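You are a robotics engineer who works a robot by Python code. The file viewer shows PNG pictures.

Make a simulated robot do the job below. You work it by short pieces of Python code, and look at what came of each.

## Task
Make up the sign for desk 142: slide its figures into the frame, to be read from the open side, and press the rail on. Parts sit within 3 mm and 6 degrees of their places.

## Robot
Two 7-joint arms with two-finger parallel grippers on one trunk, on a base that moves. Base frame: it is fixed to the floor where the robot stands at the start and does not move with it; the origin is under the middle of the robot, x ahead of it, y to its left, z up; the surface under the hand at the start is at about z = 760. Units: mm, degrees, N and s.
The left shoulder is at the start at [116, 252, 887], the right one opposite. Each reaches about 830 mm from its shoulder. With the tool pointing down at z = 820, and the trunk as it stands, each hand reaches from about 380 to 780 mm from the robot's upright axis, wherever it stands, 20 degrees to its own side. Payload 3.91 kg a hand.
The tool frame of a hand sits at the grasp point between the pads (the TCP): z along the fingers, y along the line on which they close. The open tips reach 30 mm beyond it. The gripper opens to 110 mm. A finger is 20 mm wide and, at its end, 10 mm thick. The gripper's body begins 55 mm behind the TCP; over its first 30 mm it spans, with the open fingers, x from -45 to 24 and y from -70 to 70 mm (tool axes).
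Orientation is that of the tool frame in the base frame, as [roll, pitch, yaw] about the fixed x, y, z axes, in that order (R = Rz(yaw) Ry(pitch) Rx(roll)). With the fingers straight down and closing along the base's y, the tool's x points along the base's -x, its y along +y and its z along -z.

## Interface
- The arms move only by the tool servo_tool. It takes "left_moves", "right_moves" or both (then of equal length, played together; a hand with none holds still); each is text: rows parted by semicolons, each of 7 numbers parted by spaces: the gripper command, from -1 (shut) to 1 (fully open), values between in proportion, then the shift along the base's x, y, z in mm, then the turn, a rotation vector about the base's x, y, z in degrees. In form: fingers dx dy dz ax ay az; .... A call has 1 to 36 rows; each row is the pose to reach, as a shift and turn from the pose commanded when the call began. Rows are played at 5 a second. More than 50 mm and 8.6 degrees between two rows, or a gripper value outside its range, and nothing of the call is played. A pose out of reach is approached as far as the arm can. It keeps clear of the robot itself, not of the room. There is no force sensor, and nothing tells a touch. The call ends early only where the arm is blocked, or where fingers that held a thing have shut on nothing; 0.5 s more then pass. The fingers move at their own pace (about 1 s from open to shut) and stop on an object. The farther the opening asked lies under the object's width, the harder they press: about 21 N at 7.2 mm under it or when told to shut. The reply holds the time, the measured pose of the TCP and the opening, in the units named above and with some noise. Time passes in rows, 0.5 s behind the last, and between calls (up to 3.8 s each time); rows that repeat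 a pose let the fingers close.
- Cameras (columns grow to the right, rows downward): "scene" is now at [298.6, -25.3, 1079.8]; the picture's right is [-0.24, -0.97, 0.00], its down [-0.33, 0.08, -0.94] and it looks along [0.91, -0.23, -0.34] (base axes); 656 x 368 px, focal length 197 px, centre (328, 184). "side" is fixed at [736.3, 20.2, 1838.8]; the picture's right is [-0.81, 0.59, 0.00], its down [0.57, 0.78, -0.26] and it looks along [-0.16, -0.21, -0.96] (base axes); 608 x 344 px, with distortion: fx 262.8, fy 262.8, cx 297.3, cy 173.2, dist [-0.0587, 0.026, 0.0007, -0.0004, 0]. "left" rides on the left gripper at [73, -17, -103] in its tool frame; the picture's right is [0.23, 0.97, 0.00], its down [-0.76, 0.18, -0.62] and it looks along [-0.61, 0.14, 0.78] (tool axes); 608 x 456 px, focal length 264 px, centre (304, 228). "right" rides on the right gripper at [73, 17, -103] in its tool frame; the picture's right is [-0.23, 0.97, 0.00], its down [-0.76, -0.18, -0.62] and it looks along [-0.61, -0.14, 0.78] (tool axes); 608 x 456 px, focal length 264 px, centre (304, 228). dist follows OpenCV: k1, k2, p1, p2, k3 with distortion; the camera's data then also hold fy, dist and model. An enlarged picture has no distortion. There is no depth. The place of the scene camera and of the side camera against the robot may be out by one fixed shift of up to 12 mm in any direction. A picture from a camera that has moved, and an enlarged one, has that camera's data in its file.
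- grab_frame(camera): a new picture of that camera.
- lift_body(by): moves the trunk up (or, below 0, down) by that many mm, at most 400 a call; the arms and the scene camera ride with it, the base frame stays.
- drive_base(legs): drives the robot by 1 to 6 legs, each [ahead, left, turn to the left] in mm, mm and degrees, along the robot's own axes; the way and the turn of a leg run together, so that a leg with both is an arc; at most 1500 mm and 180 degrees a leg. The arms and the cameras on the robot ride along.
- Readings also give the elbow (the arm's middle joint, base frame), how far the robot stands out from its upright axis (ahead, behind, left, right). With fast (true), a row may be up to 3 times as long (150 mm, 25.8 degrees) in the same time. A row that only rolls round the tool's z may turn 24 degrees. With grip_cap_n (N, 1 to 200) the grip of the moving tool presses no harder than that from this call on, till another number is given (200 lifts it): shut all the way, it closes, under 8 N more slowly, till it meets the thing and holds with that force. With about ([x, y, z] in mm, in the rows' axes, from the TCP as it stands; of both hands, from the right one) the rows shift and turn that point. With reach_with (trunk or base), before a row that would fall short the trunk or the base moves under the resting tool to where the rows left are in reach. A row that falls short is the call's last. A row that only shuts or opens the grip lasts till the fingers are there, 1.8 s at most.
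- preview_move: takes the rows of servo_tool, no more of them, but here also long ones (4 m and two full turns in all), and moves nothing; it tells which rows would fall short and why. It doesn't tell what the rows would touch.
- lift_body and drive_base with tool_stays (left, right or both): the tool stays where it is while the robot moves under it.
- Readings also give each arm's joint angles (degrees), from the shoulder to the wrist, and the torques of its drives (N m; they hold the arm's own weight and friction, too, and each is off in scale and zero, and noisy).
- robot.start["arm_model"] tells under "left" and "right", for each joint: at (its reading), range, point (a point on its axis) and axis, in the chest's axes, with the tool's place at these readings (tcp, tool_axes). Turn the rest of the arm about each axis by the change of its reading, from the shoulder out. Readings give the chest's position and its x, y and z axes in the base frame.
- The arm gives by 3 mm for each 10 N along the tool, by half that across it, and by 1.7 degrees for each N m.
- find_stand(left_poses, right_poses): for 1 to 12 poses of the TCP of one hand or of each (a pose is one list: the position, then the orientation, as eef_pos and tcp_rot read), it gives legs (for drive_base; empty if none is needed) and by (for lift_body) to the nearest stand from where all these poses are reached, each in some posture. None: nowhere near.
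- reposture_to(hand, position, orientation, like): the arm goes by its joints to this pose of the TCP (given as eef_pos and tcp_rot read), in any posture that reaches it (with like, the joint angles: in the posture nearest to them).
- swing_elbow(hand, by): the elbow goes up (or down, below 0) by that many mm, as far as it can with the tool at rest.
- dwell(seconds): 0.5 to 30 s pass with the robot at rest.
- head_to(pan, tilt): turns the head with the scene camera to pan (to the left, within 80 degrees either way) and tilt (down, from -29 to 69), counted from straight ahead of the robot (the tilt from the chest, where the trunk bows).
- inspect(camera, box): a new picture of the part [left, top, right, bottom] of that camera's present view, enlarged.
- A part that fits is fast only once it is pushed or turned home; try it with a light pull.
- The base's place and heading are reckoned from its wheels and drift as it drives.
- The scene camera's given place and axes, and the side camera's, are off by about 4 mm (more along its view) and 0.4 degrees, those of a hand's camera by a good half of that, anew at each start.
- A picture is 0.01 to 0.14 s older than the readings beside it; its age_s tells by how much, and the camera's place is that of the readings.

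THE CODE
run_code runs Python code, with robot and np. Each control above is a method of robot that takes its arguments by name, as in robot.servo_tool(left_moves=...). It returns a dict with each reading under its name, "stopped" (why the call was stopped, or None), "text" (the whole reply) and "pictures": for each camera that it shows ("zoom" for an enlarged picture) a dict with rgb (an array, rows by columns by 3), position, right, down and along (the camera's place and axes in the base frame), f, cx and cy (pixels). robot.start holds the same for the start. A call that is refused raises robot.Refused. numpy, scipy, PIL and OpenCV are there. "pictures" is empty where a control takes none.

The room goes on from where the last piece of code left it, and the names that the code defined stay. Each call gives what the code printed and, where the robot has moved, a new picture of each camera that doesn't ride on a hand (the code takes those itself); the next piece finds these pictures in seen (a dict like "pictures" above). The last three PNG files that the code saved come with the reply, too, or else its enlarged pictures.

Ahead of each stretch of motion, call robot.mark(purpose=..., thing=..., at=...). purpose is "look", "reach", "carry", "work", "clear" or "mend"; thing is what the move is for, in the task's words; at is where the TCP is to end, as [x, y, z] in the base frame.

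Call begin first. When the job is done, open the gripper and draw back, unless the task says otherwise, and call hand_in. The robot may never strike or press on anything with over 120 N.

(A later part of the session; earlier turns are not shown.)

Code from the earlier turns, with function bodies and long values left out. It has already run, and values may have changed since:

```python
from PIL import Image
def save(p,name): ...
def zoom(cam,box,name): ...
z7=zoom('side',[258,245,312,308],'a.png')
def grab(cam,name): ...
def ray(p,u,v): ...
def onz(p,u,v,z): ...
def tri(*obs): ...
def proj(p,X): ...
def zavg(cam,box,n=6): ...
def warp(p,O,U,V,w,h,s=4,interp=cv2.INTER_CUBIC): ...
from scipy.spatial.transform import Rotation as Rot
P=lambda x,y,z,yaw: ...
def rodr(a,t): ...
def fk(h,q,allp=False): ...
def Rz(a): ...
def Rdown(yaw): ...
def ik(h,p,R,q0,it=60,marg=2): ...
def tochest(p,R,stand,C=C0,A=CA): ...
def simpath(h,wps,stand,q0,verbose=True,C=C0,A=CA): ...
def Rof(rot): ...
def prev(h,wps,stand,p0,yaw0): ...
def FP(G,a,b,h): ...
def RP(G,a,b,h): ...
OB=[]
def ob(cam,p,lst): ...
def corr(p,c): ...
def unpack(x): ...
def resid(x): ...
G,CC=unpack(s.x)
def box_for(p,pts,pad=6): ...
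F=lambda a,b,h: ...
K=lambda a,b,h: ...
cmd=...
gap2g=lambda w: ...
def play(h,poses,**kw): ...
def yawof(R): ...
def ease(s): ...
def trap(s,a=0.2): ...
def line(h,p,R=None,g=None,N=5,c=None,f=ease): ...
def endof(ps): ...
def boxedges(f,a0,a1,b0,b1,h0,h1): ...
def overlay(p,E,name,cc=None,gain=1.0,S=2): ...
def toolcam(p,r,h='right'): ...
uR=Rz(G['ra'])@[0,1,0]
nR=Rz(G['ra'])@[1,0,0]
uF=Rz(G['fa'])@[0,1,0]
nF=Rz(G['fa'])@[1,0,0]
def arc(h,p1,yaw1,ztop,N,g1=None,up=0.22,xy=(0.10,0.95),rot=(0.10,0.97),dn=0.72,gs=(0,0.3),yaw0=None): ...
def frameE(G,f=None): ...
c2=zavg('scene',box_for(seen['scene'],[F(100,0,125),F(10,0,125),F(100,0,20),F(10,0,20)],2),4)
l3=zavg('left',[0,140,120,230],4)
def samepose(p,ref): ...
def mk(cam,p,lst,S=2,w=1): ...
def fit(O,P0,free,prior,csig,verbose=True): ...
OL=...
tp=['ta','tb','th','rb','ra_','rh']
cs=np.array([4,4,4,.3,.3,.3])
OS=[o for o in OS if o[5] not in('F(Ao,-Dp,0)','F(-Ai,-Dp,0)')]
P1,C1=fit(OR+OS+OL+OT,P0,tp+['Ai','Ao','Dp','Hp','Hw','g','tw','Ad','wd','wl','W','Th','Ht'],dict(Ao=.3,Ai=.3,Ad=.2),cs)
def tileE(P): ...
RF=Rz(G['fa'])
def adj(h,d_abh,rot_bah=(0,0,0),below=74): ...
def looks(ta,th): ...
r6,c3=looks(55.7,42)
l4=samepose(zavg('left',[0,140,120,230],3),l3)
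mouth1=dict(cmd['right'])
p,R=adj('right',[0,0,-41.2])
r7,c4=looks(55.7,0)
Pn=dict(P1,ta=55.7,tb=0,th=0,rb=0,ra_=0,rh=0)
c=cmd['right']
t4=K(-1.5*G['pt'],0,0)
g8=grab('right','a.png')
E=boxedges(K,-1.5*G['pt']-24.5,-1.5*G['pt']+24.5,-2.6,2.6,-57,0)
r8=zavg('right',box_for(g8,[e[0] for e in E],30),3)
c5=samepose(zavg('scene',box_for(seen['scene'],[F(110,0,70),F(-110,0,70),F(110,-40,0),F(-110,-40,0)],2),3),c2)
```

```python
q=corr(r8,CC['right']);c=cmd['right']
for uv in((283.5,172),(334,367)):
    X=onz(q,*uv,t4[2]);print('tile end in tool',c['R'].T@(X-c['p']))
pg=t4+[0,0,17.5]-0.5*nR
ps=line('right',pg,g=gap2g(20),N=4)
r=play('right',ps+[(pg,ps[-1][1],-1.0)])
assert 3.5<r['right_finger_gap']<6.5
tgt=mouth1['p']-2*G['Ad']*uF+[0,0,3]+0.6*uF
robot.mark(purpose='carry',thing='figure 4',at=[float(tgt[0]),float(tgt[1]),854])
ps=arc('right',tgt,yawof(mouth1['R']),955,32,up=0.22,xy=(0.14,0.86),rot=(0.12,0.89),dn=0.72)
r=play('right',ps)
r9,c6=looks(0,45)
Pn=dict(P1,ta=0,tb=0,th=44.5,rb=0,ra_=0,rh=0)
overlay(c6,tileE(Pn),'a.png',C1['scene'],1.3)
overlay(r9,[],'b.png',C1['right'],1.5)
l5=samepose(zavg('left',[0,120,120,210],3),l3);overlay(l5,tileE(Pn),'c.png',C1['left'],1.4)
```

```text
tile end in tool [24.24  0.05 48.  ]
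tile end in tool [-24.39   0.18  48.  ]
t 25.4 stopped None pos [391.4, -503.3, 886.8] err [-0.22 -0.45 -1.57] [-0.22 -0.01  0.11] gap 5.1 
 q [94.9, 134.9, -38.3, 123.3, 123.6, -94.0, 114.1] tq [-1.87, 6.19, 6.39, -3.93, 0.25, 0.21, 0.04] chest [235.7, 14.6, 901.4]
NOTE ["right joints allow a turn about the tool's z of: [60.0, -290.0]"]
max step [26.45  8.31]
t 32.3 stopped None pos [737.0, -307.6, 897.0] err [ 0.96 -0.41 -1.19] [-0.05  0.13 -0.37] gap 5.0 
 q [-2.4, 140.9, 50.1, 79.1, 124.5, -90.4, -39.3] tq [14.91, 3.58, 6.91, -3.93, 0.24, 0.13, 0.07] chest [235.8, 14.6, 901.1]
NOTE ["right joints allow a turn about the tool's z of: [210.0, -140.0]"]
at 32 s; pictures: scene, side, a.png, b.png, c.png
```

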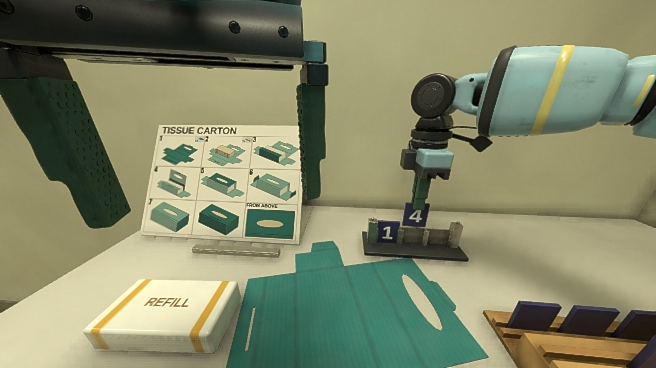

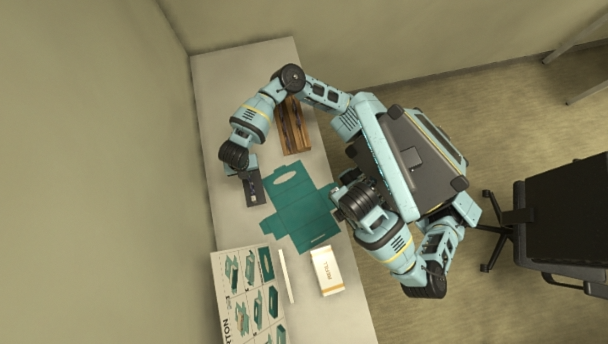

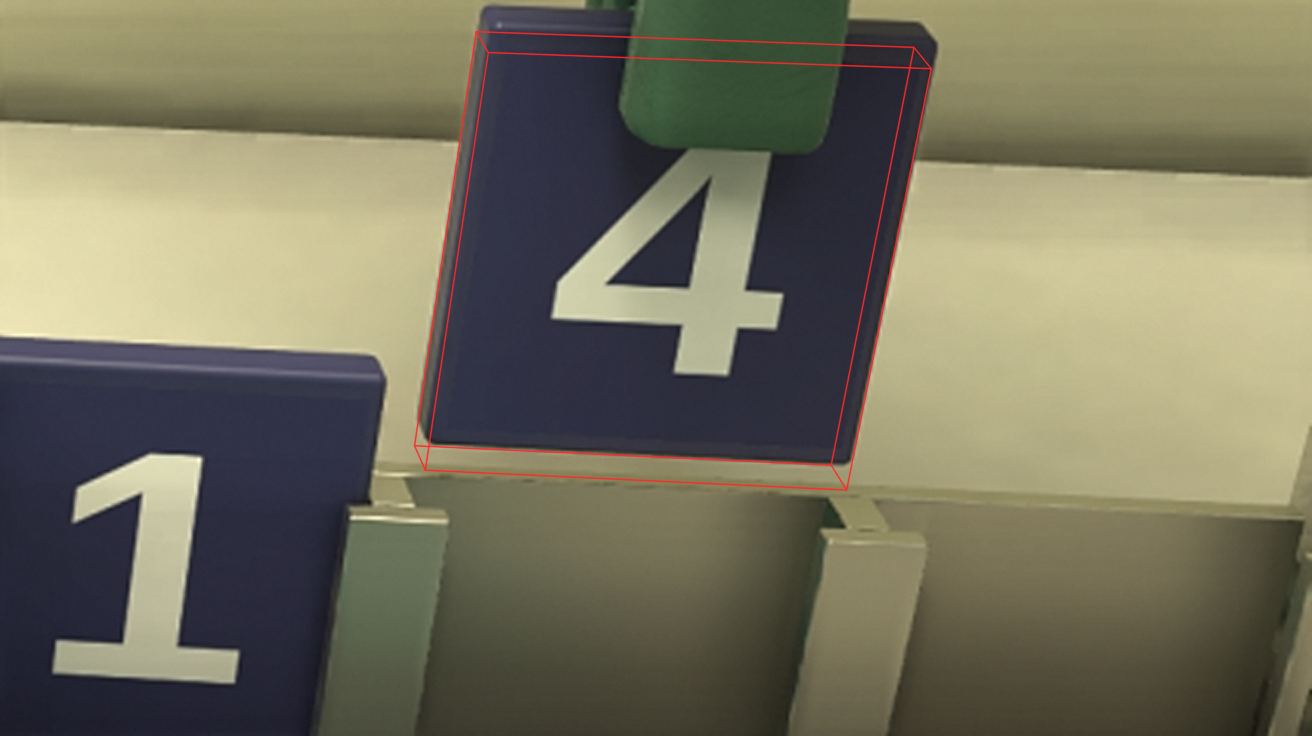

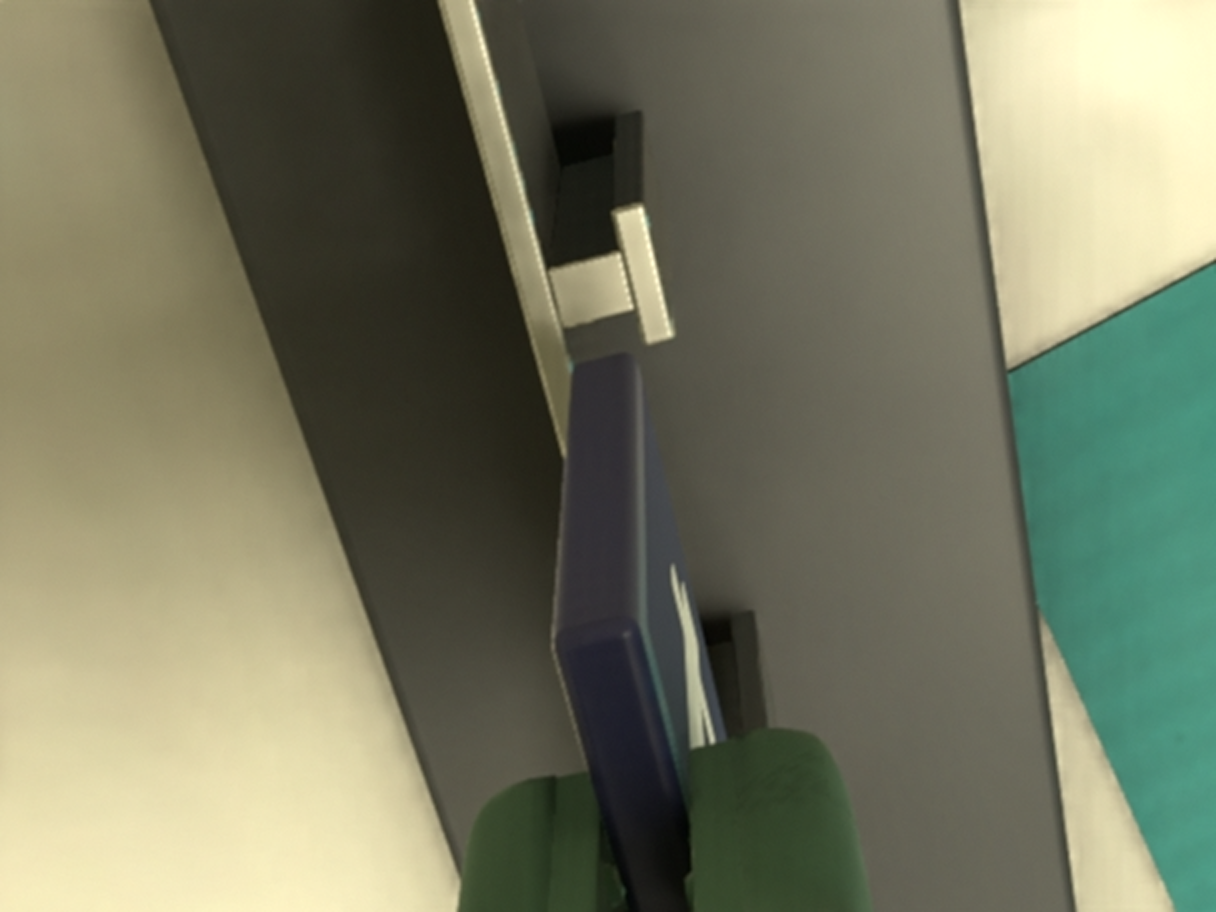

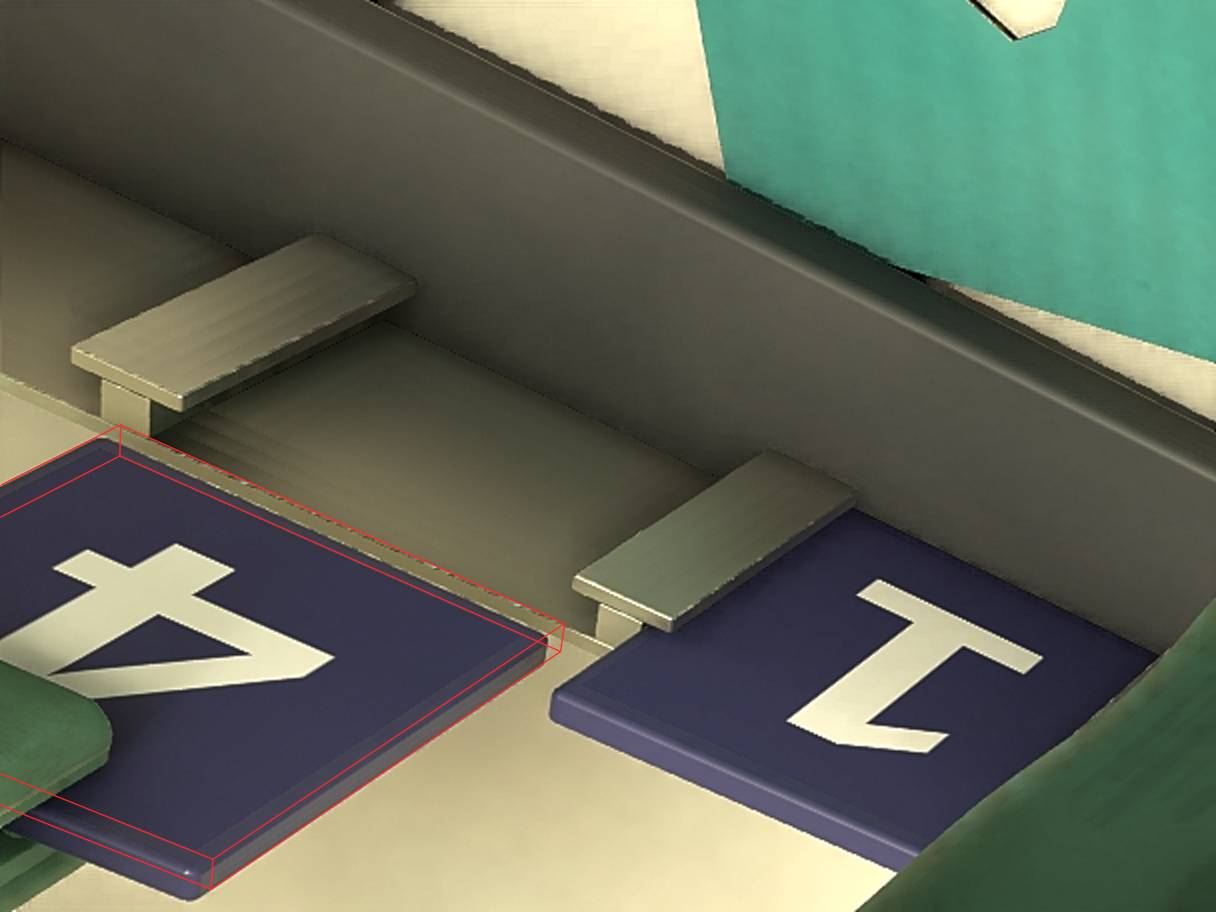

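```python
O=mk('right',r9,[('F(-Ad-wd,g,Hw)',548,269),('F(-Ad-wd,-g,Hw)',621,252),('F(-Ad+wd,-g,Hw)',634,310),('F(-Ad+wd,g,Hw)',563,328),('F(-Ad-wl,-g,Hw)',612,211),('F(-Ad-wl,-g-tw,Hw)',643,204),('F(-Ad+wl,-g-tw,Hw)',674,338),('F(-Ad+wl,-g,Hw)',645,344),('F(-Ad-wl,-g-tw,0)',641,110),('F(Ad-wl,-g-tw,0)',753,610),
 ('T(-W,Th,0)',572,363),('T(-W,-Th,0)',635,350),('T(-W,Th,Ht)',554,641),('T(-W,-Th,Ht)',637,622)])
O+=mk('scene',c6,[('T(W,-Th,0)',429,443),('T(-W,-Th,0)',850,465),('T(W,-Th,Ht)',492,25),('T(-W,-Th,Ht)',939,43),('T(W,Th,Ht)',481,5),('F(Ad+wl,-g-tw,Hw)',349,516),('F(Ad-wl,-g-tw,Hw)',448,520),('F(-Ad+wl,-g-tw,Hw)',826,541),('F(-Ad-wl,-g-tw,Hw)',927,546)])
O+=mk('left',l5,[('T(-W,-Th,0)',102,435),('T(W,-Th,0)',549,636),('T(W,-Th,Ht)',193,874),('T(W,Th,Ht)',192,904),('F(-Ad-wl,-g-tw,Hw)',71,348),('F(-Ad+wl,-g-tw,Hw)',182,398),('F(Ad-wl,-g-tw,Hw)',574,576),('F(Ad+wl,-g-tw,Hw)',672,621)])
P2,C2=fit(O+OS+OL,dict(Pn,th=47),tp,{},cs)
q=corr(c6,C2['scene'])
def onb(q,u_,v_,b,S=2):
    o,d=ray(q,(u_+.5)/S-.5,(v_+.5)/S-.5);O_=F(0,b,0);X=o+d*((O_-o)@nF)/(d@nF);Y=RF.T@(X-F(0,0,0));return Y[[1,0,2]]
print('tip 4',onb(q,740,151,-10),'tip 1',onb(corr(c3,C1['scene']),710,157,-10))
```

```text
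{'ta': (0.11, 0.13), 'tb': (-0.0, 0.23), 'th': (47.81, 0.2), 'rb': (-0.03, 0.15), 'ra_': (-0.38, 0.24), 'rh': (-0.56, 0.36)} rms 0.61
{'left': array([ 0.17, -1.36,  1.13, -0.44,  0.23,  0.07]), 'right': array([-2.95, -1.73, -1.69, -0.25,  0.11,  0.16]), 'scene': array([ 2.23,  2.59, -1.1 , -0.31, -0.47,  0.34])}
tip 4 [ -2.31 -10.    93.52] tip 1 [ 54.39 -10.    90.36]
at 32 s; pictures: none, as the robot has not moved
```

```python
mouth4=dict(cmd['right'])
p,R=adj('right',[0,0,-47.3],[0,0.2,0.3])
r=play('right',line('right',p,R,N=8))
r10,c7=looks(0,0)
Pn=dict(P1,ta=0,tb=0,th=0,rb=0,ra_=0,rh=0)
overlay(c7,tileE(Pn),'a.png',C2['scene'],1.3,1)
overlay(r10,[],'b.png',C1['right'],1.5,1)
```

```text
t 34.2 stopped None pos [736.1, -307.8, 850.7] err [-0.18 -0.51 -0.19] [-0.08 -0.19 -0.07] gap 5.0 
 q [-5.1, 138.9, 48.7, 84.0, 122.0, -84.7, -37.8] tq [15.26, 2.83, 6.86, -3.7, 0.15, 0.28, 0.06] chest [235.8, 14.6, 901.1]
NOTE ["right joints allow a turn about the tool's z of: [210.0, -140.0]"]
at 34 s; pictures: scene, side, a.png, b.png
```

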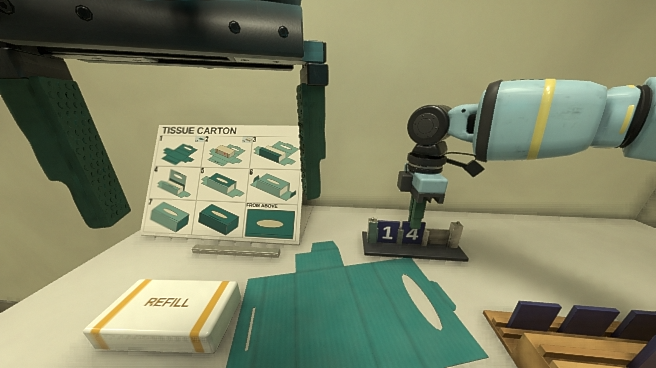

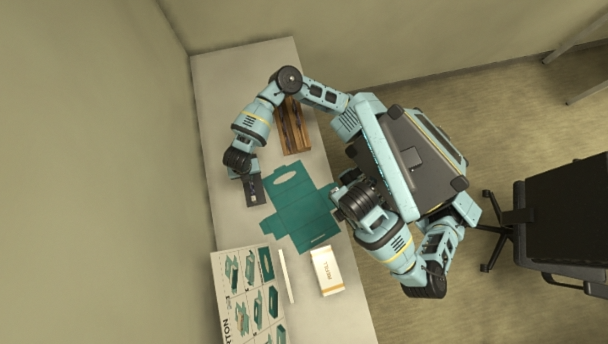

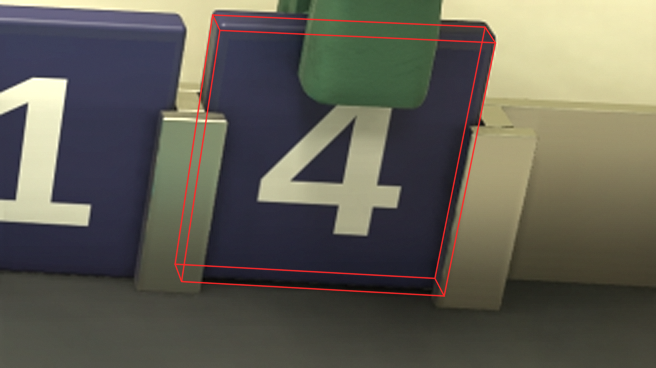

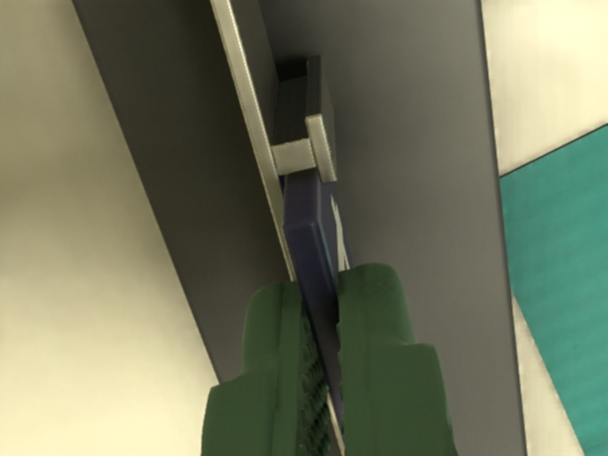

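```python
home4=dict(cmd['right']);c=cmd['right']
t2=K(-0.5*G['pt'],G['Fb'],G['Fz'])
robot.mark(purpose='clear',thing='figure 4',at=[float(c['p'][0]),float(c['p'][1]),float(c['p'][2])])
r=play('right',[(c['p'],c['R'],gap2g(26))])
robot.mark(purpose='reach',thing='figure 2',at=[float(t2[0]),float(t2[1]),849])
r=play('right',arc('right',t2+[0,0,54]+9*nR,90+G['ra'],905,27,up=0.2,xy=(0.11,1.0),rot=(0.09,0.99)))
g11=grab('right','a.png')
a0=-0.5*G['pt']
E=boxedges(K,a0-24.5,a0+24.5,G['Fb']-2.6,G['Fb']+2.6,G['Fz']-57,G['Fz'])
r11=zavg('right',box_for(g11,[e[0] for e in E],15),3);overlay(r11,E,'b.png',CC['right'],1.5)
w=warp(corr(r11,CC['right']),K(a0-28,G['Fb']+2.6,G['Fz']+5),uR,[0,0,-1],56,66,5)
Image.fromarray(np.clip(w*1.6,0,255).astype(np.uint8)).save('c.png')
```

```text
t 34.8 stopped None pos [736.1, -307.8, 850.7] err [-0.18 -0.51 -0.19] [-0.08 -0.19 -0.07] gap 26.1 
 q [-5.1, 138.9, 48.7, 84.0, 122.0, -84.7, -37.8] tq [15.02, 3.59, 6.87, -3.8, 0.22, 0.24, 0.04] chest [235.8, 14.6, 901.1]
NOTE ["right joints allow a turn about the tool's z of: [210.0, -140.0]"]
max step [19.24  8.44]
t 40.7 stopped None pos [482.4, -467.3, 882.6] err [ 0.57 -0.   -1.53] [ 0.01 -0.22  0.01] gap 26.1 
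 q [77.0, 119.6, -18.1, 119.1, 120.8, -95.0, 129.6] tq [3.38, 9.8, 6.64, -3.89, 0.27, 0.32, 0.09] chest [235.8, 14.6, 901.1]
NOTE ["right joints allow a turn about the tool's z of: [60.0, -310.0]"]
at 41 s; pictures: scene, side, a.png, b.png, c.png
```

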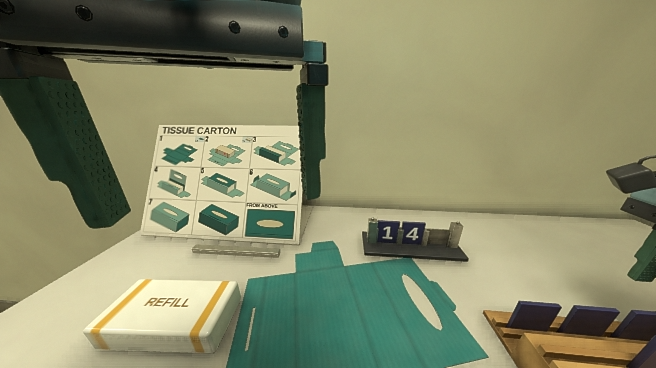

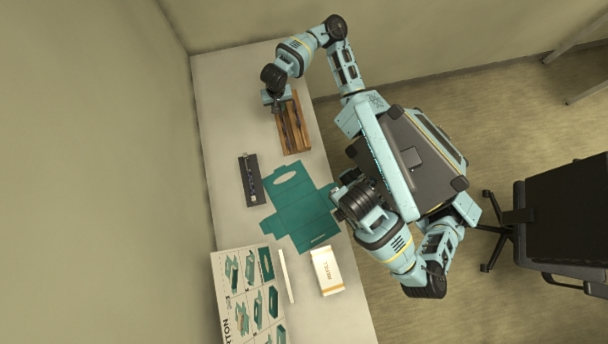

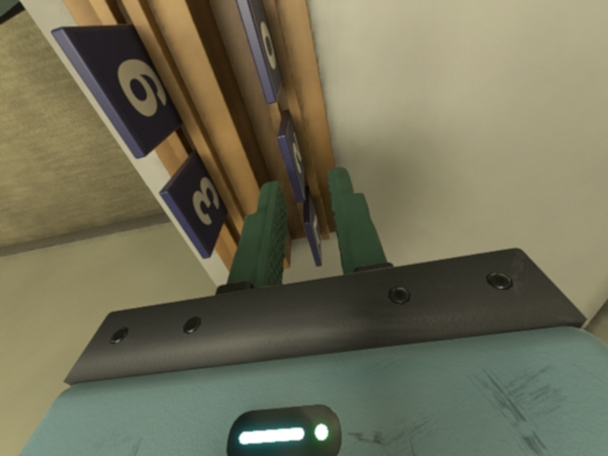

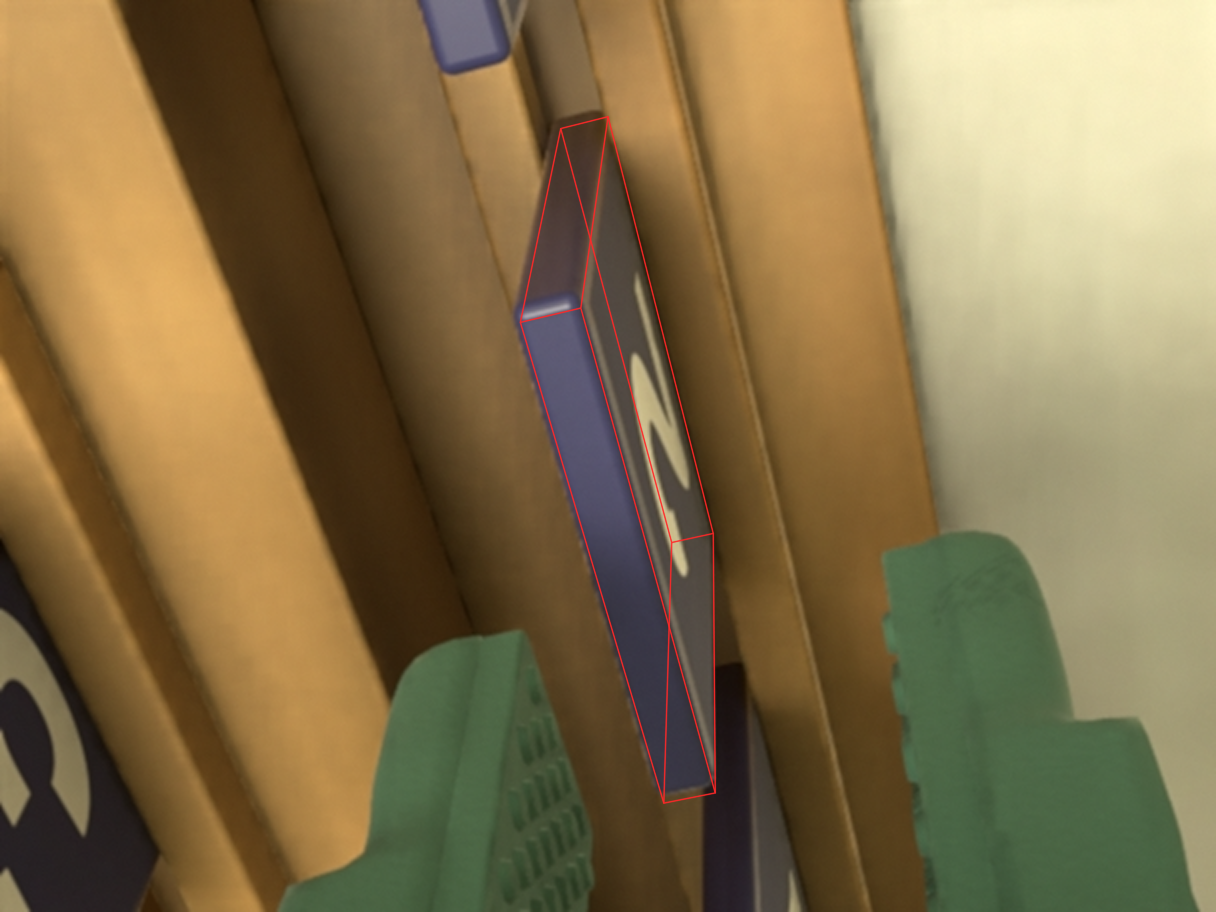

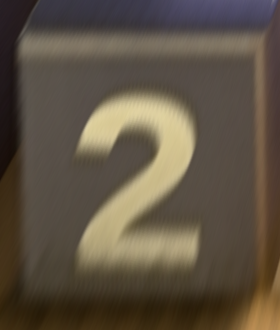

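```python
pg=t2+[0,0,19]-0.6*nR+0.6*uR
c=cmd['right'];N=5
ps=[(np.r_[(c['p']+(pg-c['p'])*ease(s/0.65))[:2],(c['p']+(pg-c['p'])*ease(s))[2]],c['R'],gap2g(26-6*ease(s))) for s in np.arange(1,N+1)/N]
r=play('right',ps+[(pg,ps[-1][1],-1.0)])
assert 3.5<r['right_finger_gap']<6.5
tgt=home4['p']-2*G['Ad']*uF+[0,0,64]+0.4*uF
robot.mark(purpose='carry',thing='figure 2',at=[float(tgt[0]),float(tgt[1]),852])
ps=arc('right',tgt,yawof(home4['R']),930,29,up=0.26,xy=(0.14,0.95),rot=(0.11,0.96),dn=0.8)
r=play('right',ps)
r12,c8=looks(-55.7,63)
Pn=dict(P1,ta=-55.7,tb=0,th=63,rb=0,ra_=0,rh=0)
overlay(c8,[],'a.png',C1['scene'],1.3)
g=robot.grab_frame(camera='right')['pictures']['right']
r12=zavg('right',box_for(g,[F(-106,-15,58),F(-106,15,58),F(-25,-15,45),F(-25,15,45)],3),3)
overlay(r12,[],'b.png',C1['right'],1.5)
l6=samepose(zavg('left',[0,120,80,180],3),l3);overlay(l6,tileE(Pn),'c.png',C1['left'],1.4,1)
```

```text
t 42.5 stopped None pos [472.0, -462.8, 848.4] err [-1.21  0.22 -0.73] [ 0.04  0.09 -0.09] gap 5.0 
 q [81.0, 120.3, -26.5, 124.3, 118.2, -89.9, 130.4] tq [1.68, 8.38, 6.64, -3.45, 0.22, 0.21, 0.09] chest [235.8, 14.6, 901.1]
NOTE ["right joints allow a turn about the tool's z of: [60.0, -310.0]"]
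max step [17.27  8.32]
t 48.6 stopped None pos [715.7, -358.6, 914.0] err [ 0.52 -0.21 -0.89] [-0.09  0.04  0.03] gap 5.0 
 q [2.6, 135.2, 47.1, 80.1, 123.2, -93.6, -44.5] tq [13.64, 4.9, 6.57, -3.85, 0.26, 0.28, 0.03] chest [235.8, 14.6, 901.0]
NOTE ["right joints allow a turn about the tool's z of: [220.0, -130.0]"]
at 49 s; pictures: scene, side, a.png, b.png, c.png
```

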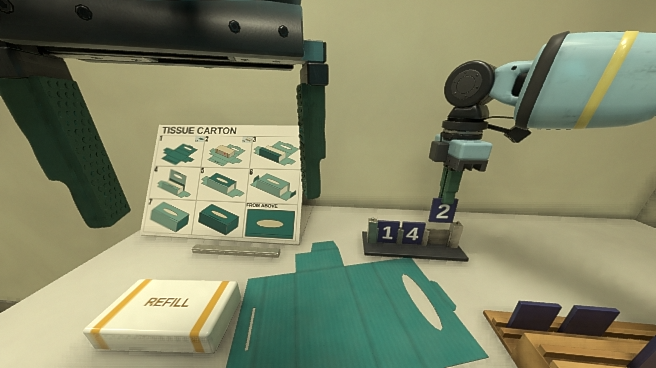

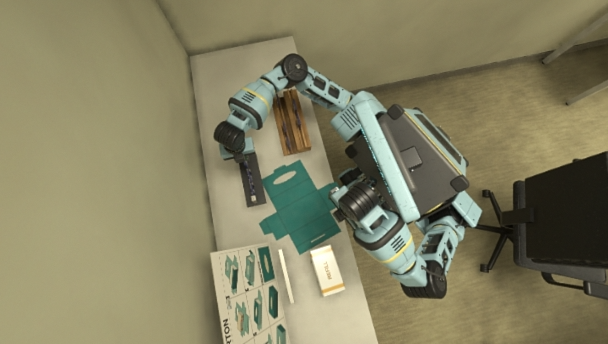

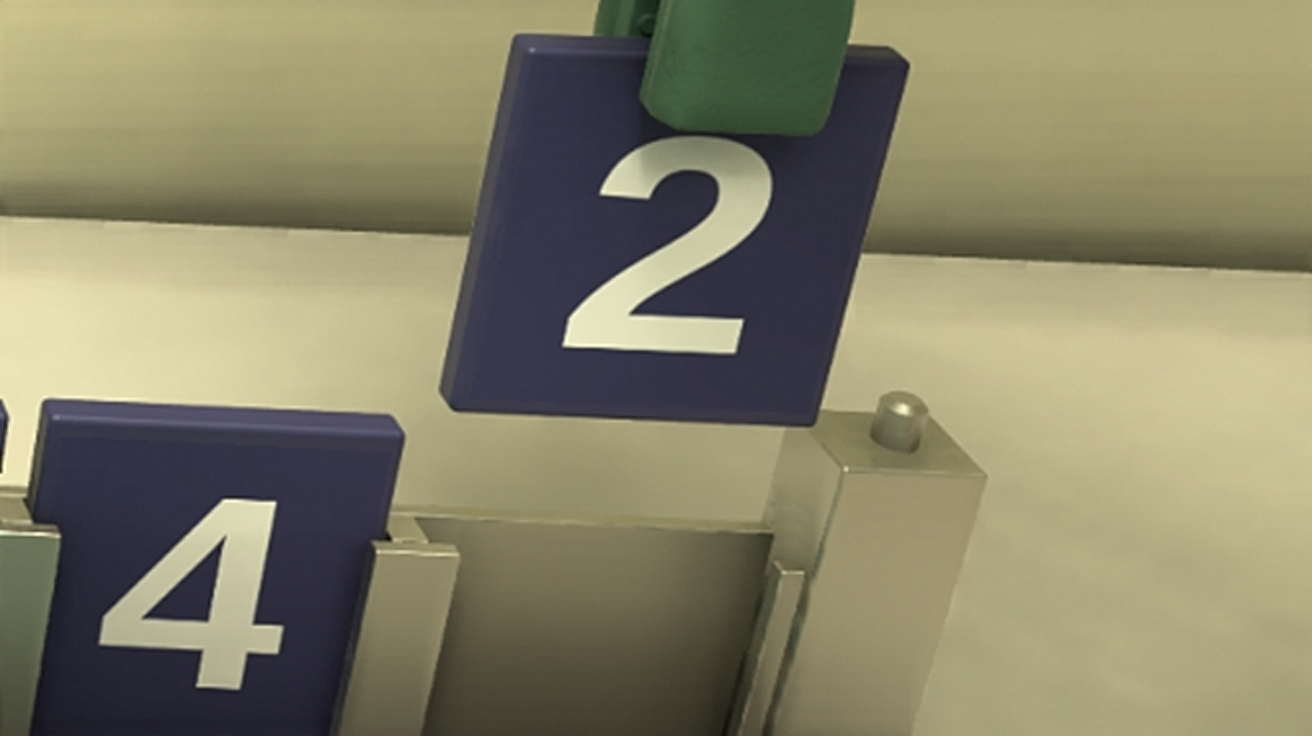

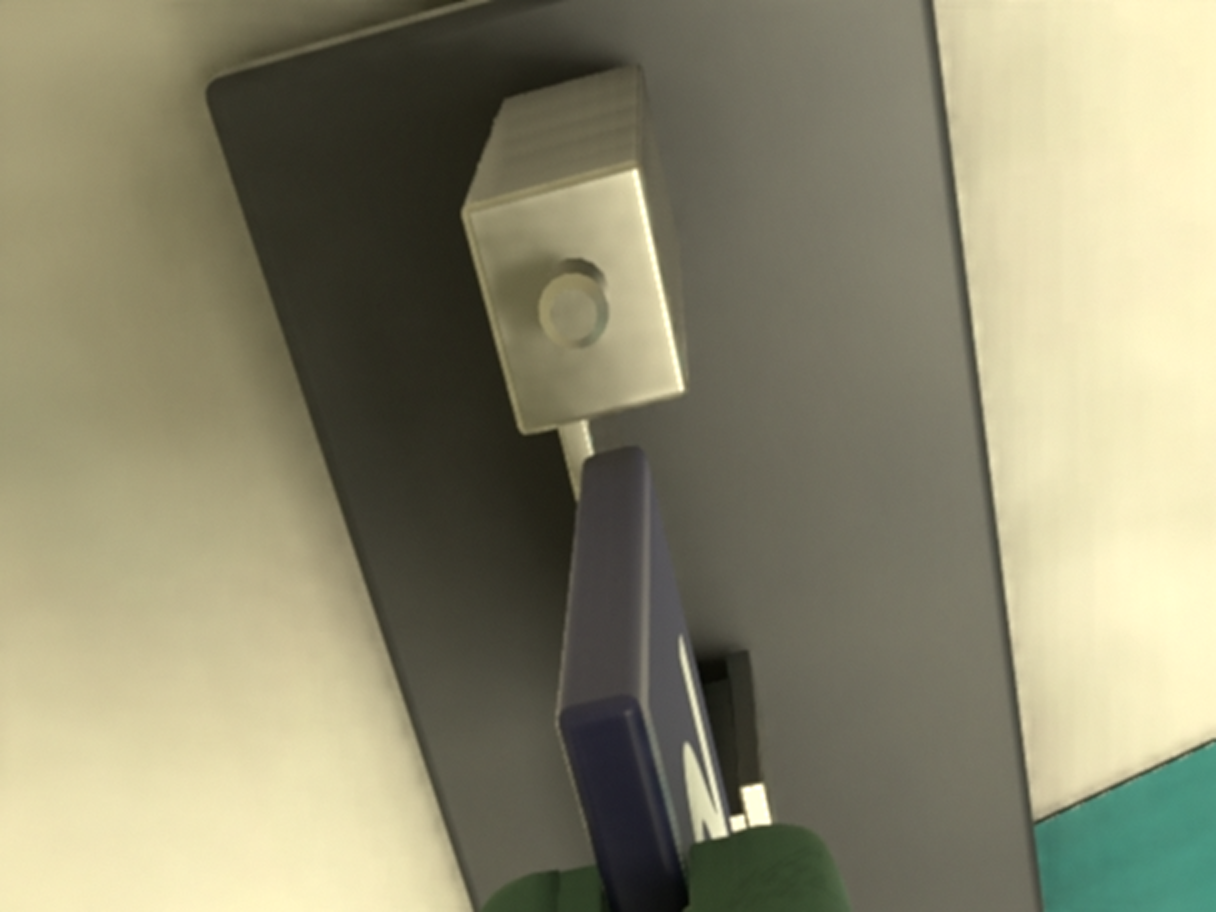

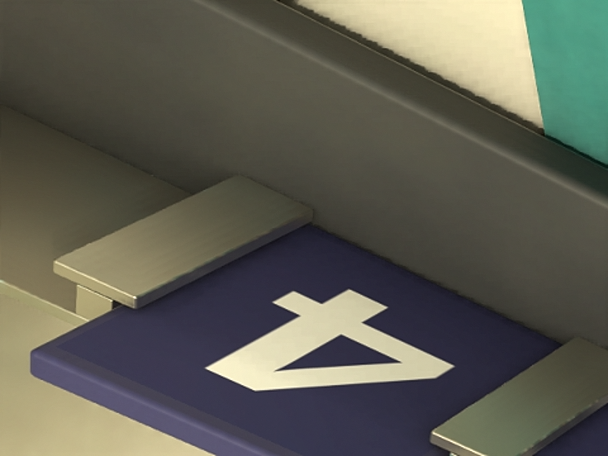

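```python
O=mk('right',r12,[('F(-Ao,Dp,Hp)',461,208),('F(-Ao,-Dp,Hp)',639,162),('F(-Ai,-Dp,Hp)',686,393),('F(-Ai,Dp,Hp)',520,436),('F(-Ao,Dp,0)',503,98),('F(-Ao,-Dp,0)',640,63),('F(-Ad-wl,-g-tw,0)',748,649),('F(-Ad-wl,-g,Hw)',740,788),('F(-Ad-wl,-g-tw,Hw)',763,783),
 ('T(-W,Th,0)',584,458),('T(-W,-Th,0)',643,444),('T(-W,Th,Ht)',557,710),('T(-W,-Th,Ht)',637,694)])
O+=mk('scene',c8,[('T(W,-Th,0)',452,411),('T(W,Th,0)',439,393),('T(-W,-Th,0)',816,427),('T(W,-Th,Ht)',527,50),('T(-W,-Th,Ht)',911,63),('T(W,Th,Ht)',513,33),('F(-Ad+wl,-g-tw,Hw)',374,552),('F(-Ad-wl,-g-tw,Hw)',460,556),('F(-Ai,-Dp,Hp)',844,469),('F(-Ao,-Dp,Hp)',987,475)])
P3,C3=fit(O+OS,Pn,tp,dict(ra_=.4,rh=.5),cs)
overlay(r12,frameE(G)+tileE(P3),'b.png',C3['right'],1.5,1)
X,e=tri((corr(r12,C3['right']),573/2,313/2),(corr(c8,C3['scene']),904/2,398/2));print('pin top',(RF.T@(X-F(0,0,0)))[[1,0,2]],e)
```

```text
{'ta': (-54.33, 0.15), 'tb': (-0.54, 0.22), 'th': (61.4, 0.22), 'rb': (0.42, 0.17), 'ra_': (0.06, 0.2), 'rh': (0.35, 0.37)} rms 0.66
{'right': array([ 0.16, -3.07, -0.78, -0.15, -0.07,  0.12]), 'scene': array([ 4.  ,  2.47, -2.09, -0.26, -0.68,  0.45])}
scene F(Ai,-Dp,0) [0.06 1.83]
pin top [-91.38  -0.11  64.89] [0.0, 0.0]
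at 49 s; pictures: b.png
```

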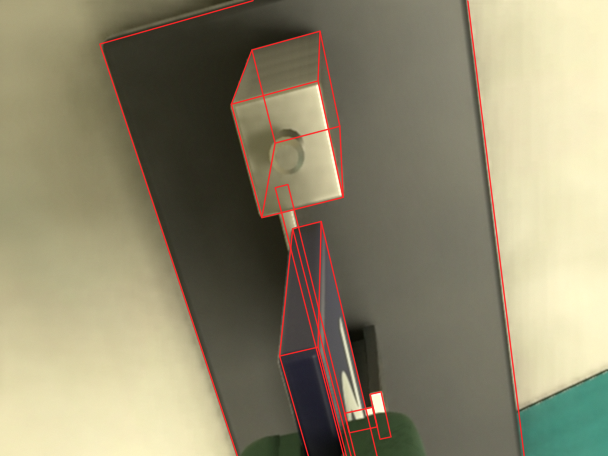

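```python
p,R=adj('right',[-1.35,0.5,-19.4],[-0.3,0,-0.2])
r=play('right',line('right',p,R,N=4))
r13,c9=looks(-55.7,42)
Pn=dict(P1,ta=-55.7,tb=0,th=42,rb=0,ra_=0,rh=0)
overlay(c9,tileE(Pn),'a.png',C3['scene'],1.3)
overlay(r13,[],'b.png',C1['right'],1.5,1)
l7=samepose(zavg('left',[0,120,80,180],3),l3);overlay(l7,tileE(Pn)+frameE(G),'c.png',C2['left'],1.4,1)
```

```text
t 49.7 stopped None pos [716.2, -359.2, 894.7] err [ 0.92  0.27 -0.79] [ 0.28 -0.11  0.13] gap 5.0 
 q [1.7, 134.0, 46.4, 82.5, 122.1, -91.3, -43.7] tq [14.08, 4.94, 7.09, -3.66, 0.16, 0.25, 0.13] chest [235.8, 14.6, 901.0]
NOTE ["right joints allow a turn about the tool's z of: [220.0, -130.0]"]
at 50 s; pictures: scene, side, a.png, b.png, c.png
```

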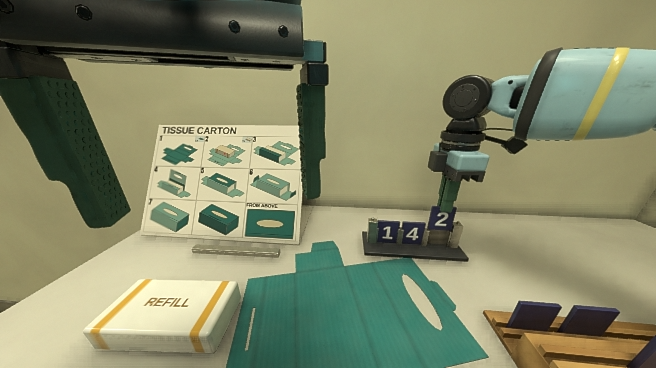

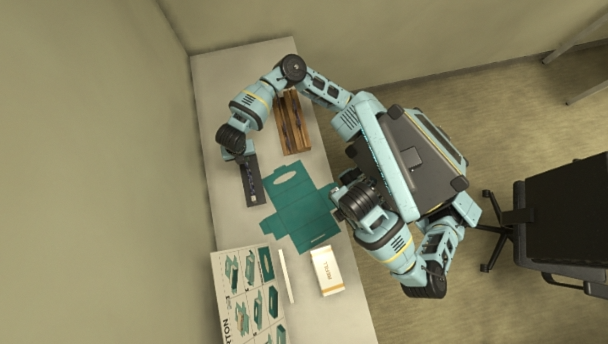

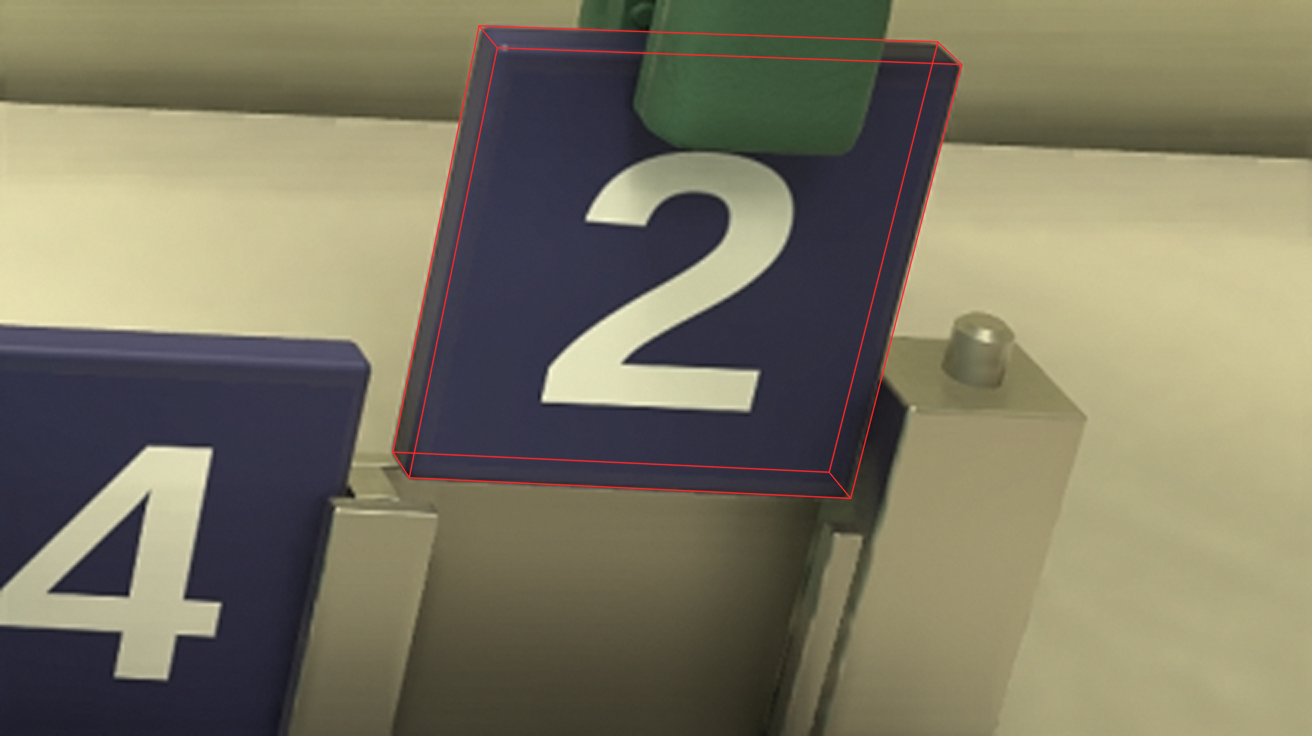

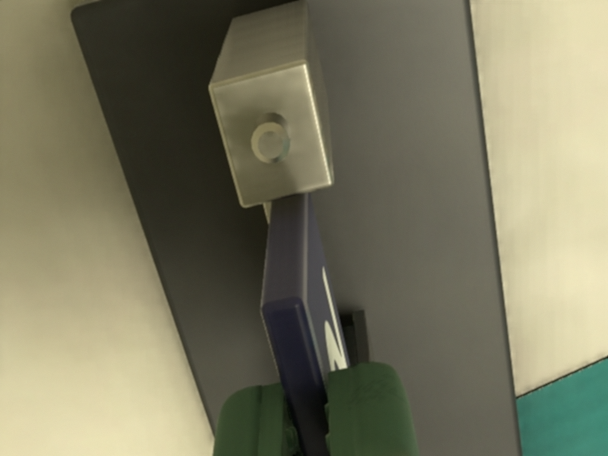

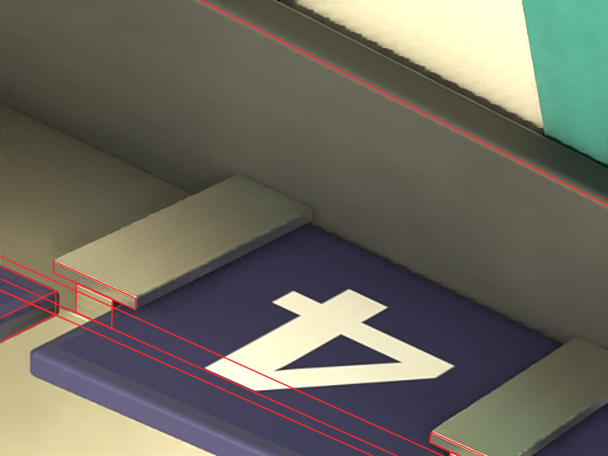

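```python
p,R=adj('right',[0,0.1,-41.6])
r=play('right',line('right',p,R,N=8))
r14,c10=looks(-55.7,0)
Pn=dict(P1,ta=-55.7,tb=0,th=0,rb=0,ra_=0,rh=0)
overlay(c10,tileE(Pn),'a.png',C3['scene'],1.3,1)
l8=samepose(zavg('left',[245,210,350,285],4),l3);overlay(l8,[],'b.png',None,1.2)
c11=samepose(zavg('scene',[186,226,286,276],4),c2);overlay(c11,[],'c.png',None,1.2)
```

```text
t 51.6 stopped None pos [715.8, -359.7, 851.6] err [ 0.43 -0.19 -2.29] [ 0.28 -0.11  0.13] gap 5.0 
 q [-0.7, 132.1, 45.0, 86.7, 119.9, -86.3, -42.0] tq [14.29, 4.9, 7.31, -3.26, 0.17, 0.26, 0.04] chest [235.8, 14.6, 901.0]
NOTE ["right joints allow a turn about the tool's z of: [220.0, -130.0]"]
at 52 s; pictures: scene, side, a.png, b.png, c.png
```

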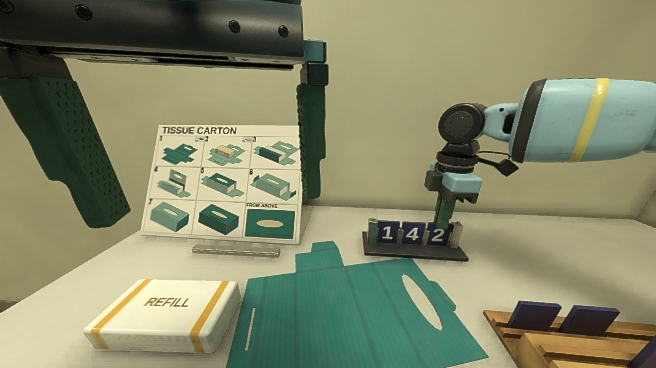

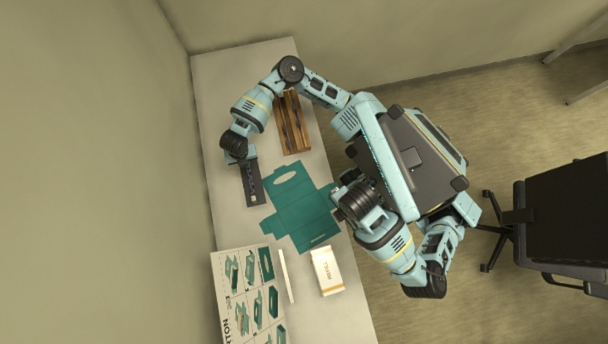

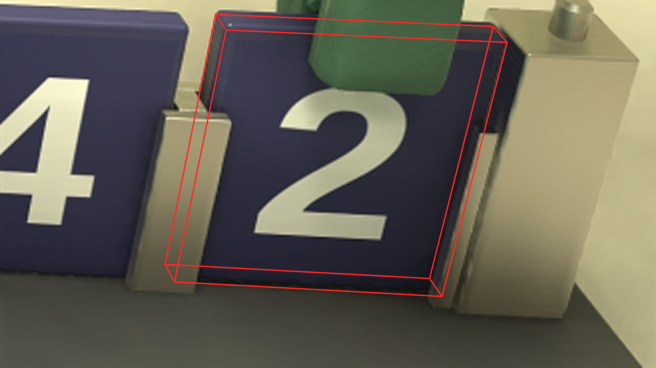

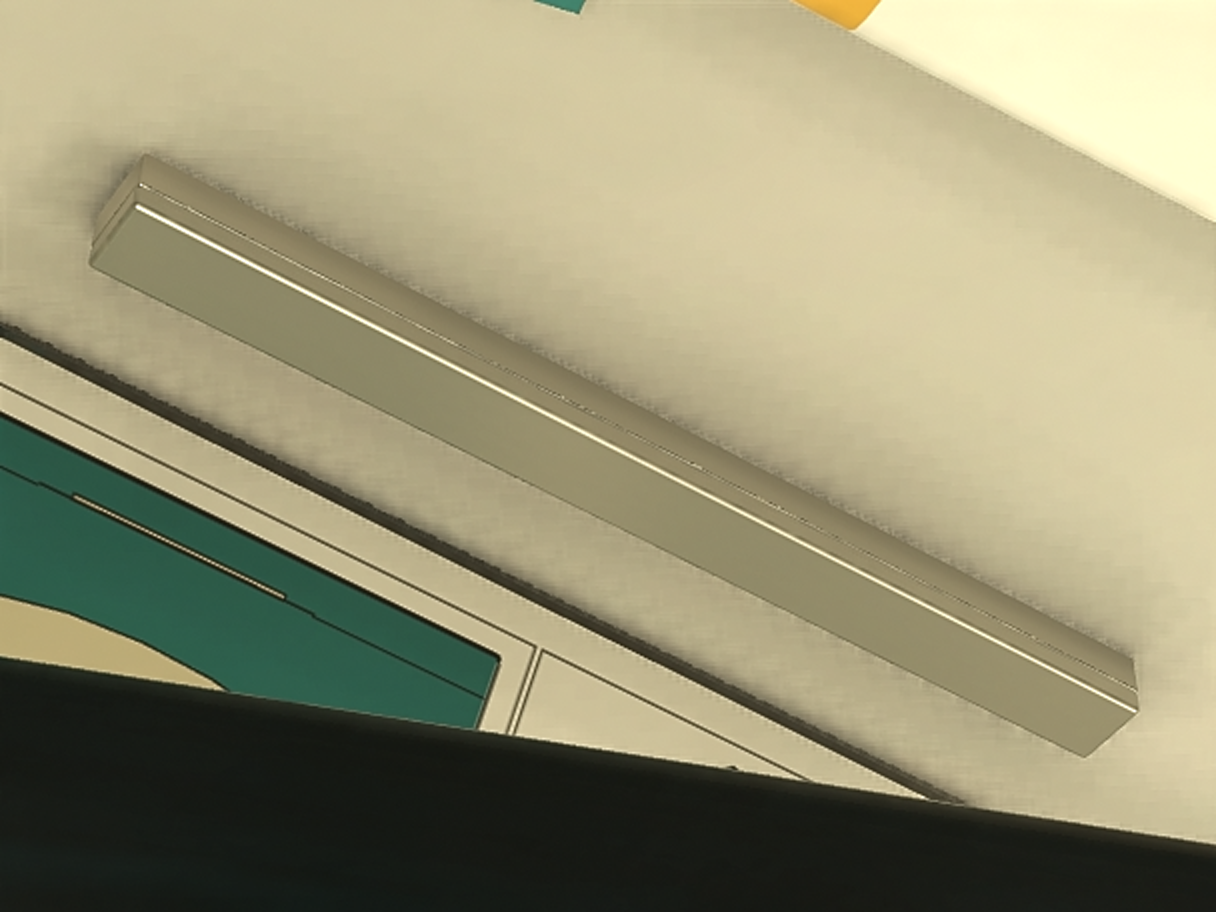

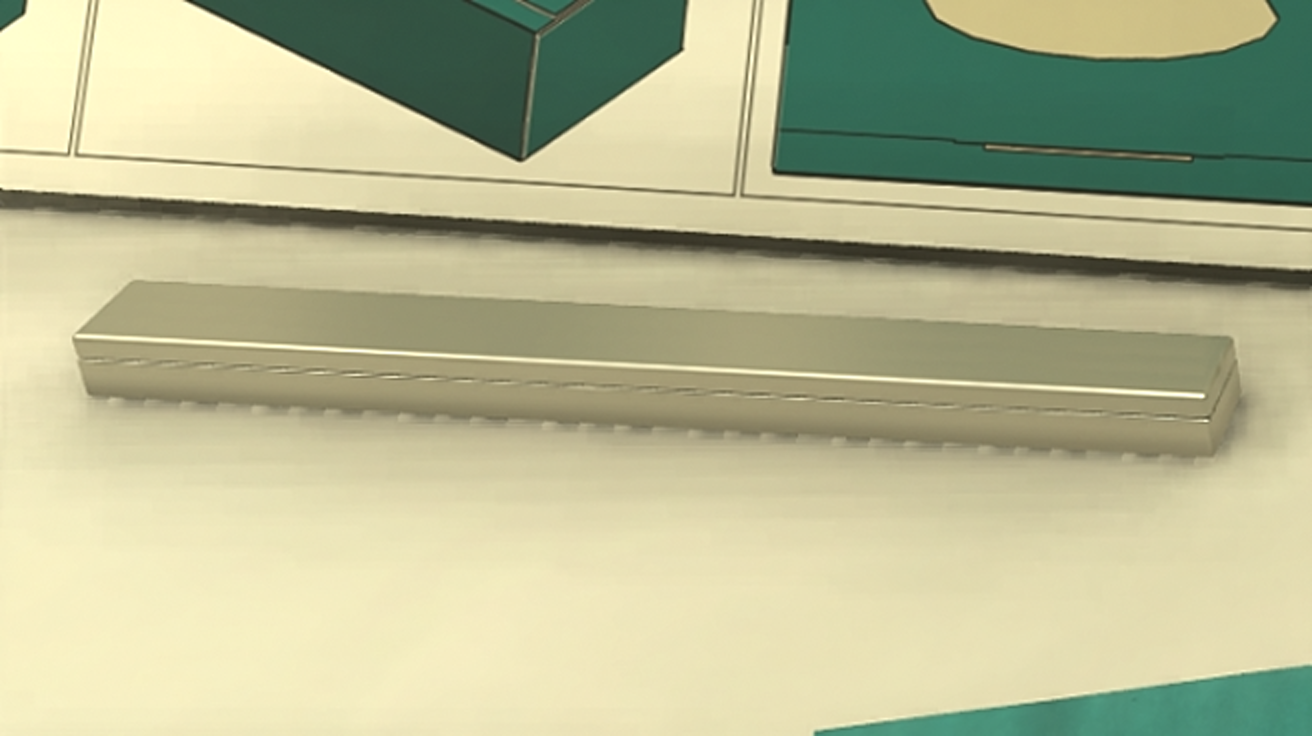

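```python
O=mk('left',l8,[('T(-L,-D,Hr)',134,202),('T(-L,D,Hr)',89,264),('T(L,-D,Hr)',1139,713),('T(L,D,Hr)',1087,758),('T(-L,-D,0)',146,153),('T(L,-D,0)',1133,659)])
O+=mk('scene',c11,[('T(L,-D,Hr)',73,336),('T(L,D,Hr)',131,281),('T(-L,-D,Hr)',1208,396),('T(-L,D,Hr)',1233,336),('T(L,-D,0)',89,396),('T(-L,-D,0)',1210,455)])
O+=mk('side',z7,[('T(L,-D,Hr)',354,316),('T(-L,-D,Hr)',287,22),('T(-L,D,Hr)',267,25),('T(L,D,Hr)',333,321)],1)
OSide=[(c,p,e,a,b,s,1) for c,p,e,a,b,s in OB if c=='side' and s.startswith('F')]
PR,CR=fit(O+OS+OL+OSide,dict(G,ta=395,tb=-50,th=-12,rb=0,ra_=0,rh=0,L=100,D=7.6,Hr=13),['ta','tb','th','rh','L','D','Hr'],{},cs)
railc=F(PR['ta'],PR['tb'],PR['th']);print('rail bottom centre',railc)
sd=robot.inspect(camera='side',box=[195,235,295,300])['pictures']['zoom'];save(sd,'a.png')
cd=samepose(robot.inspect(camera='scene',box=[130,110,330,260])['pictures']['zoom'],c2);save(cd,'b.png')
```

```text
{'ta': (396.71, 0.6), 'tb': (-54.42, 0.53), 'th': (-10.64, 0.78), 'rh': (0.65, 0.1), 'L': (99.5, 0.3), 'D': (7.32, 0.14), 'Hr': (12.5, 0.33)} rms 0.72
{'left': array([ 0.07,  0.75,  3.32, -0.26,  0.07,  0.25]), 'scene': array([-0.69,  3.67,  1.32, -0.21, -0.04,  0.28]), 'side': array([ 3.34,  2.11, 14.86,  0.17, -0.41,  0.12])}
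side T(-L,-D,Hr) [-0.03 -2.05]
scene F(Ai,-Dp,0) [-0.74  2.41]
side F(-Ai,Dp,Hp) [1.73 1.02]
side F(-Ai,g,Hw) [ 1.56 -1.2 ]
side F(Ai,-Dp,Hp) [-1.19 -3.03]
rail bottom centre [836.7   78.99 765.86]
at 52 s; pictures: a.png, b.png
```

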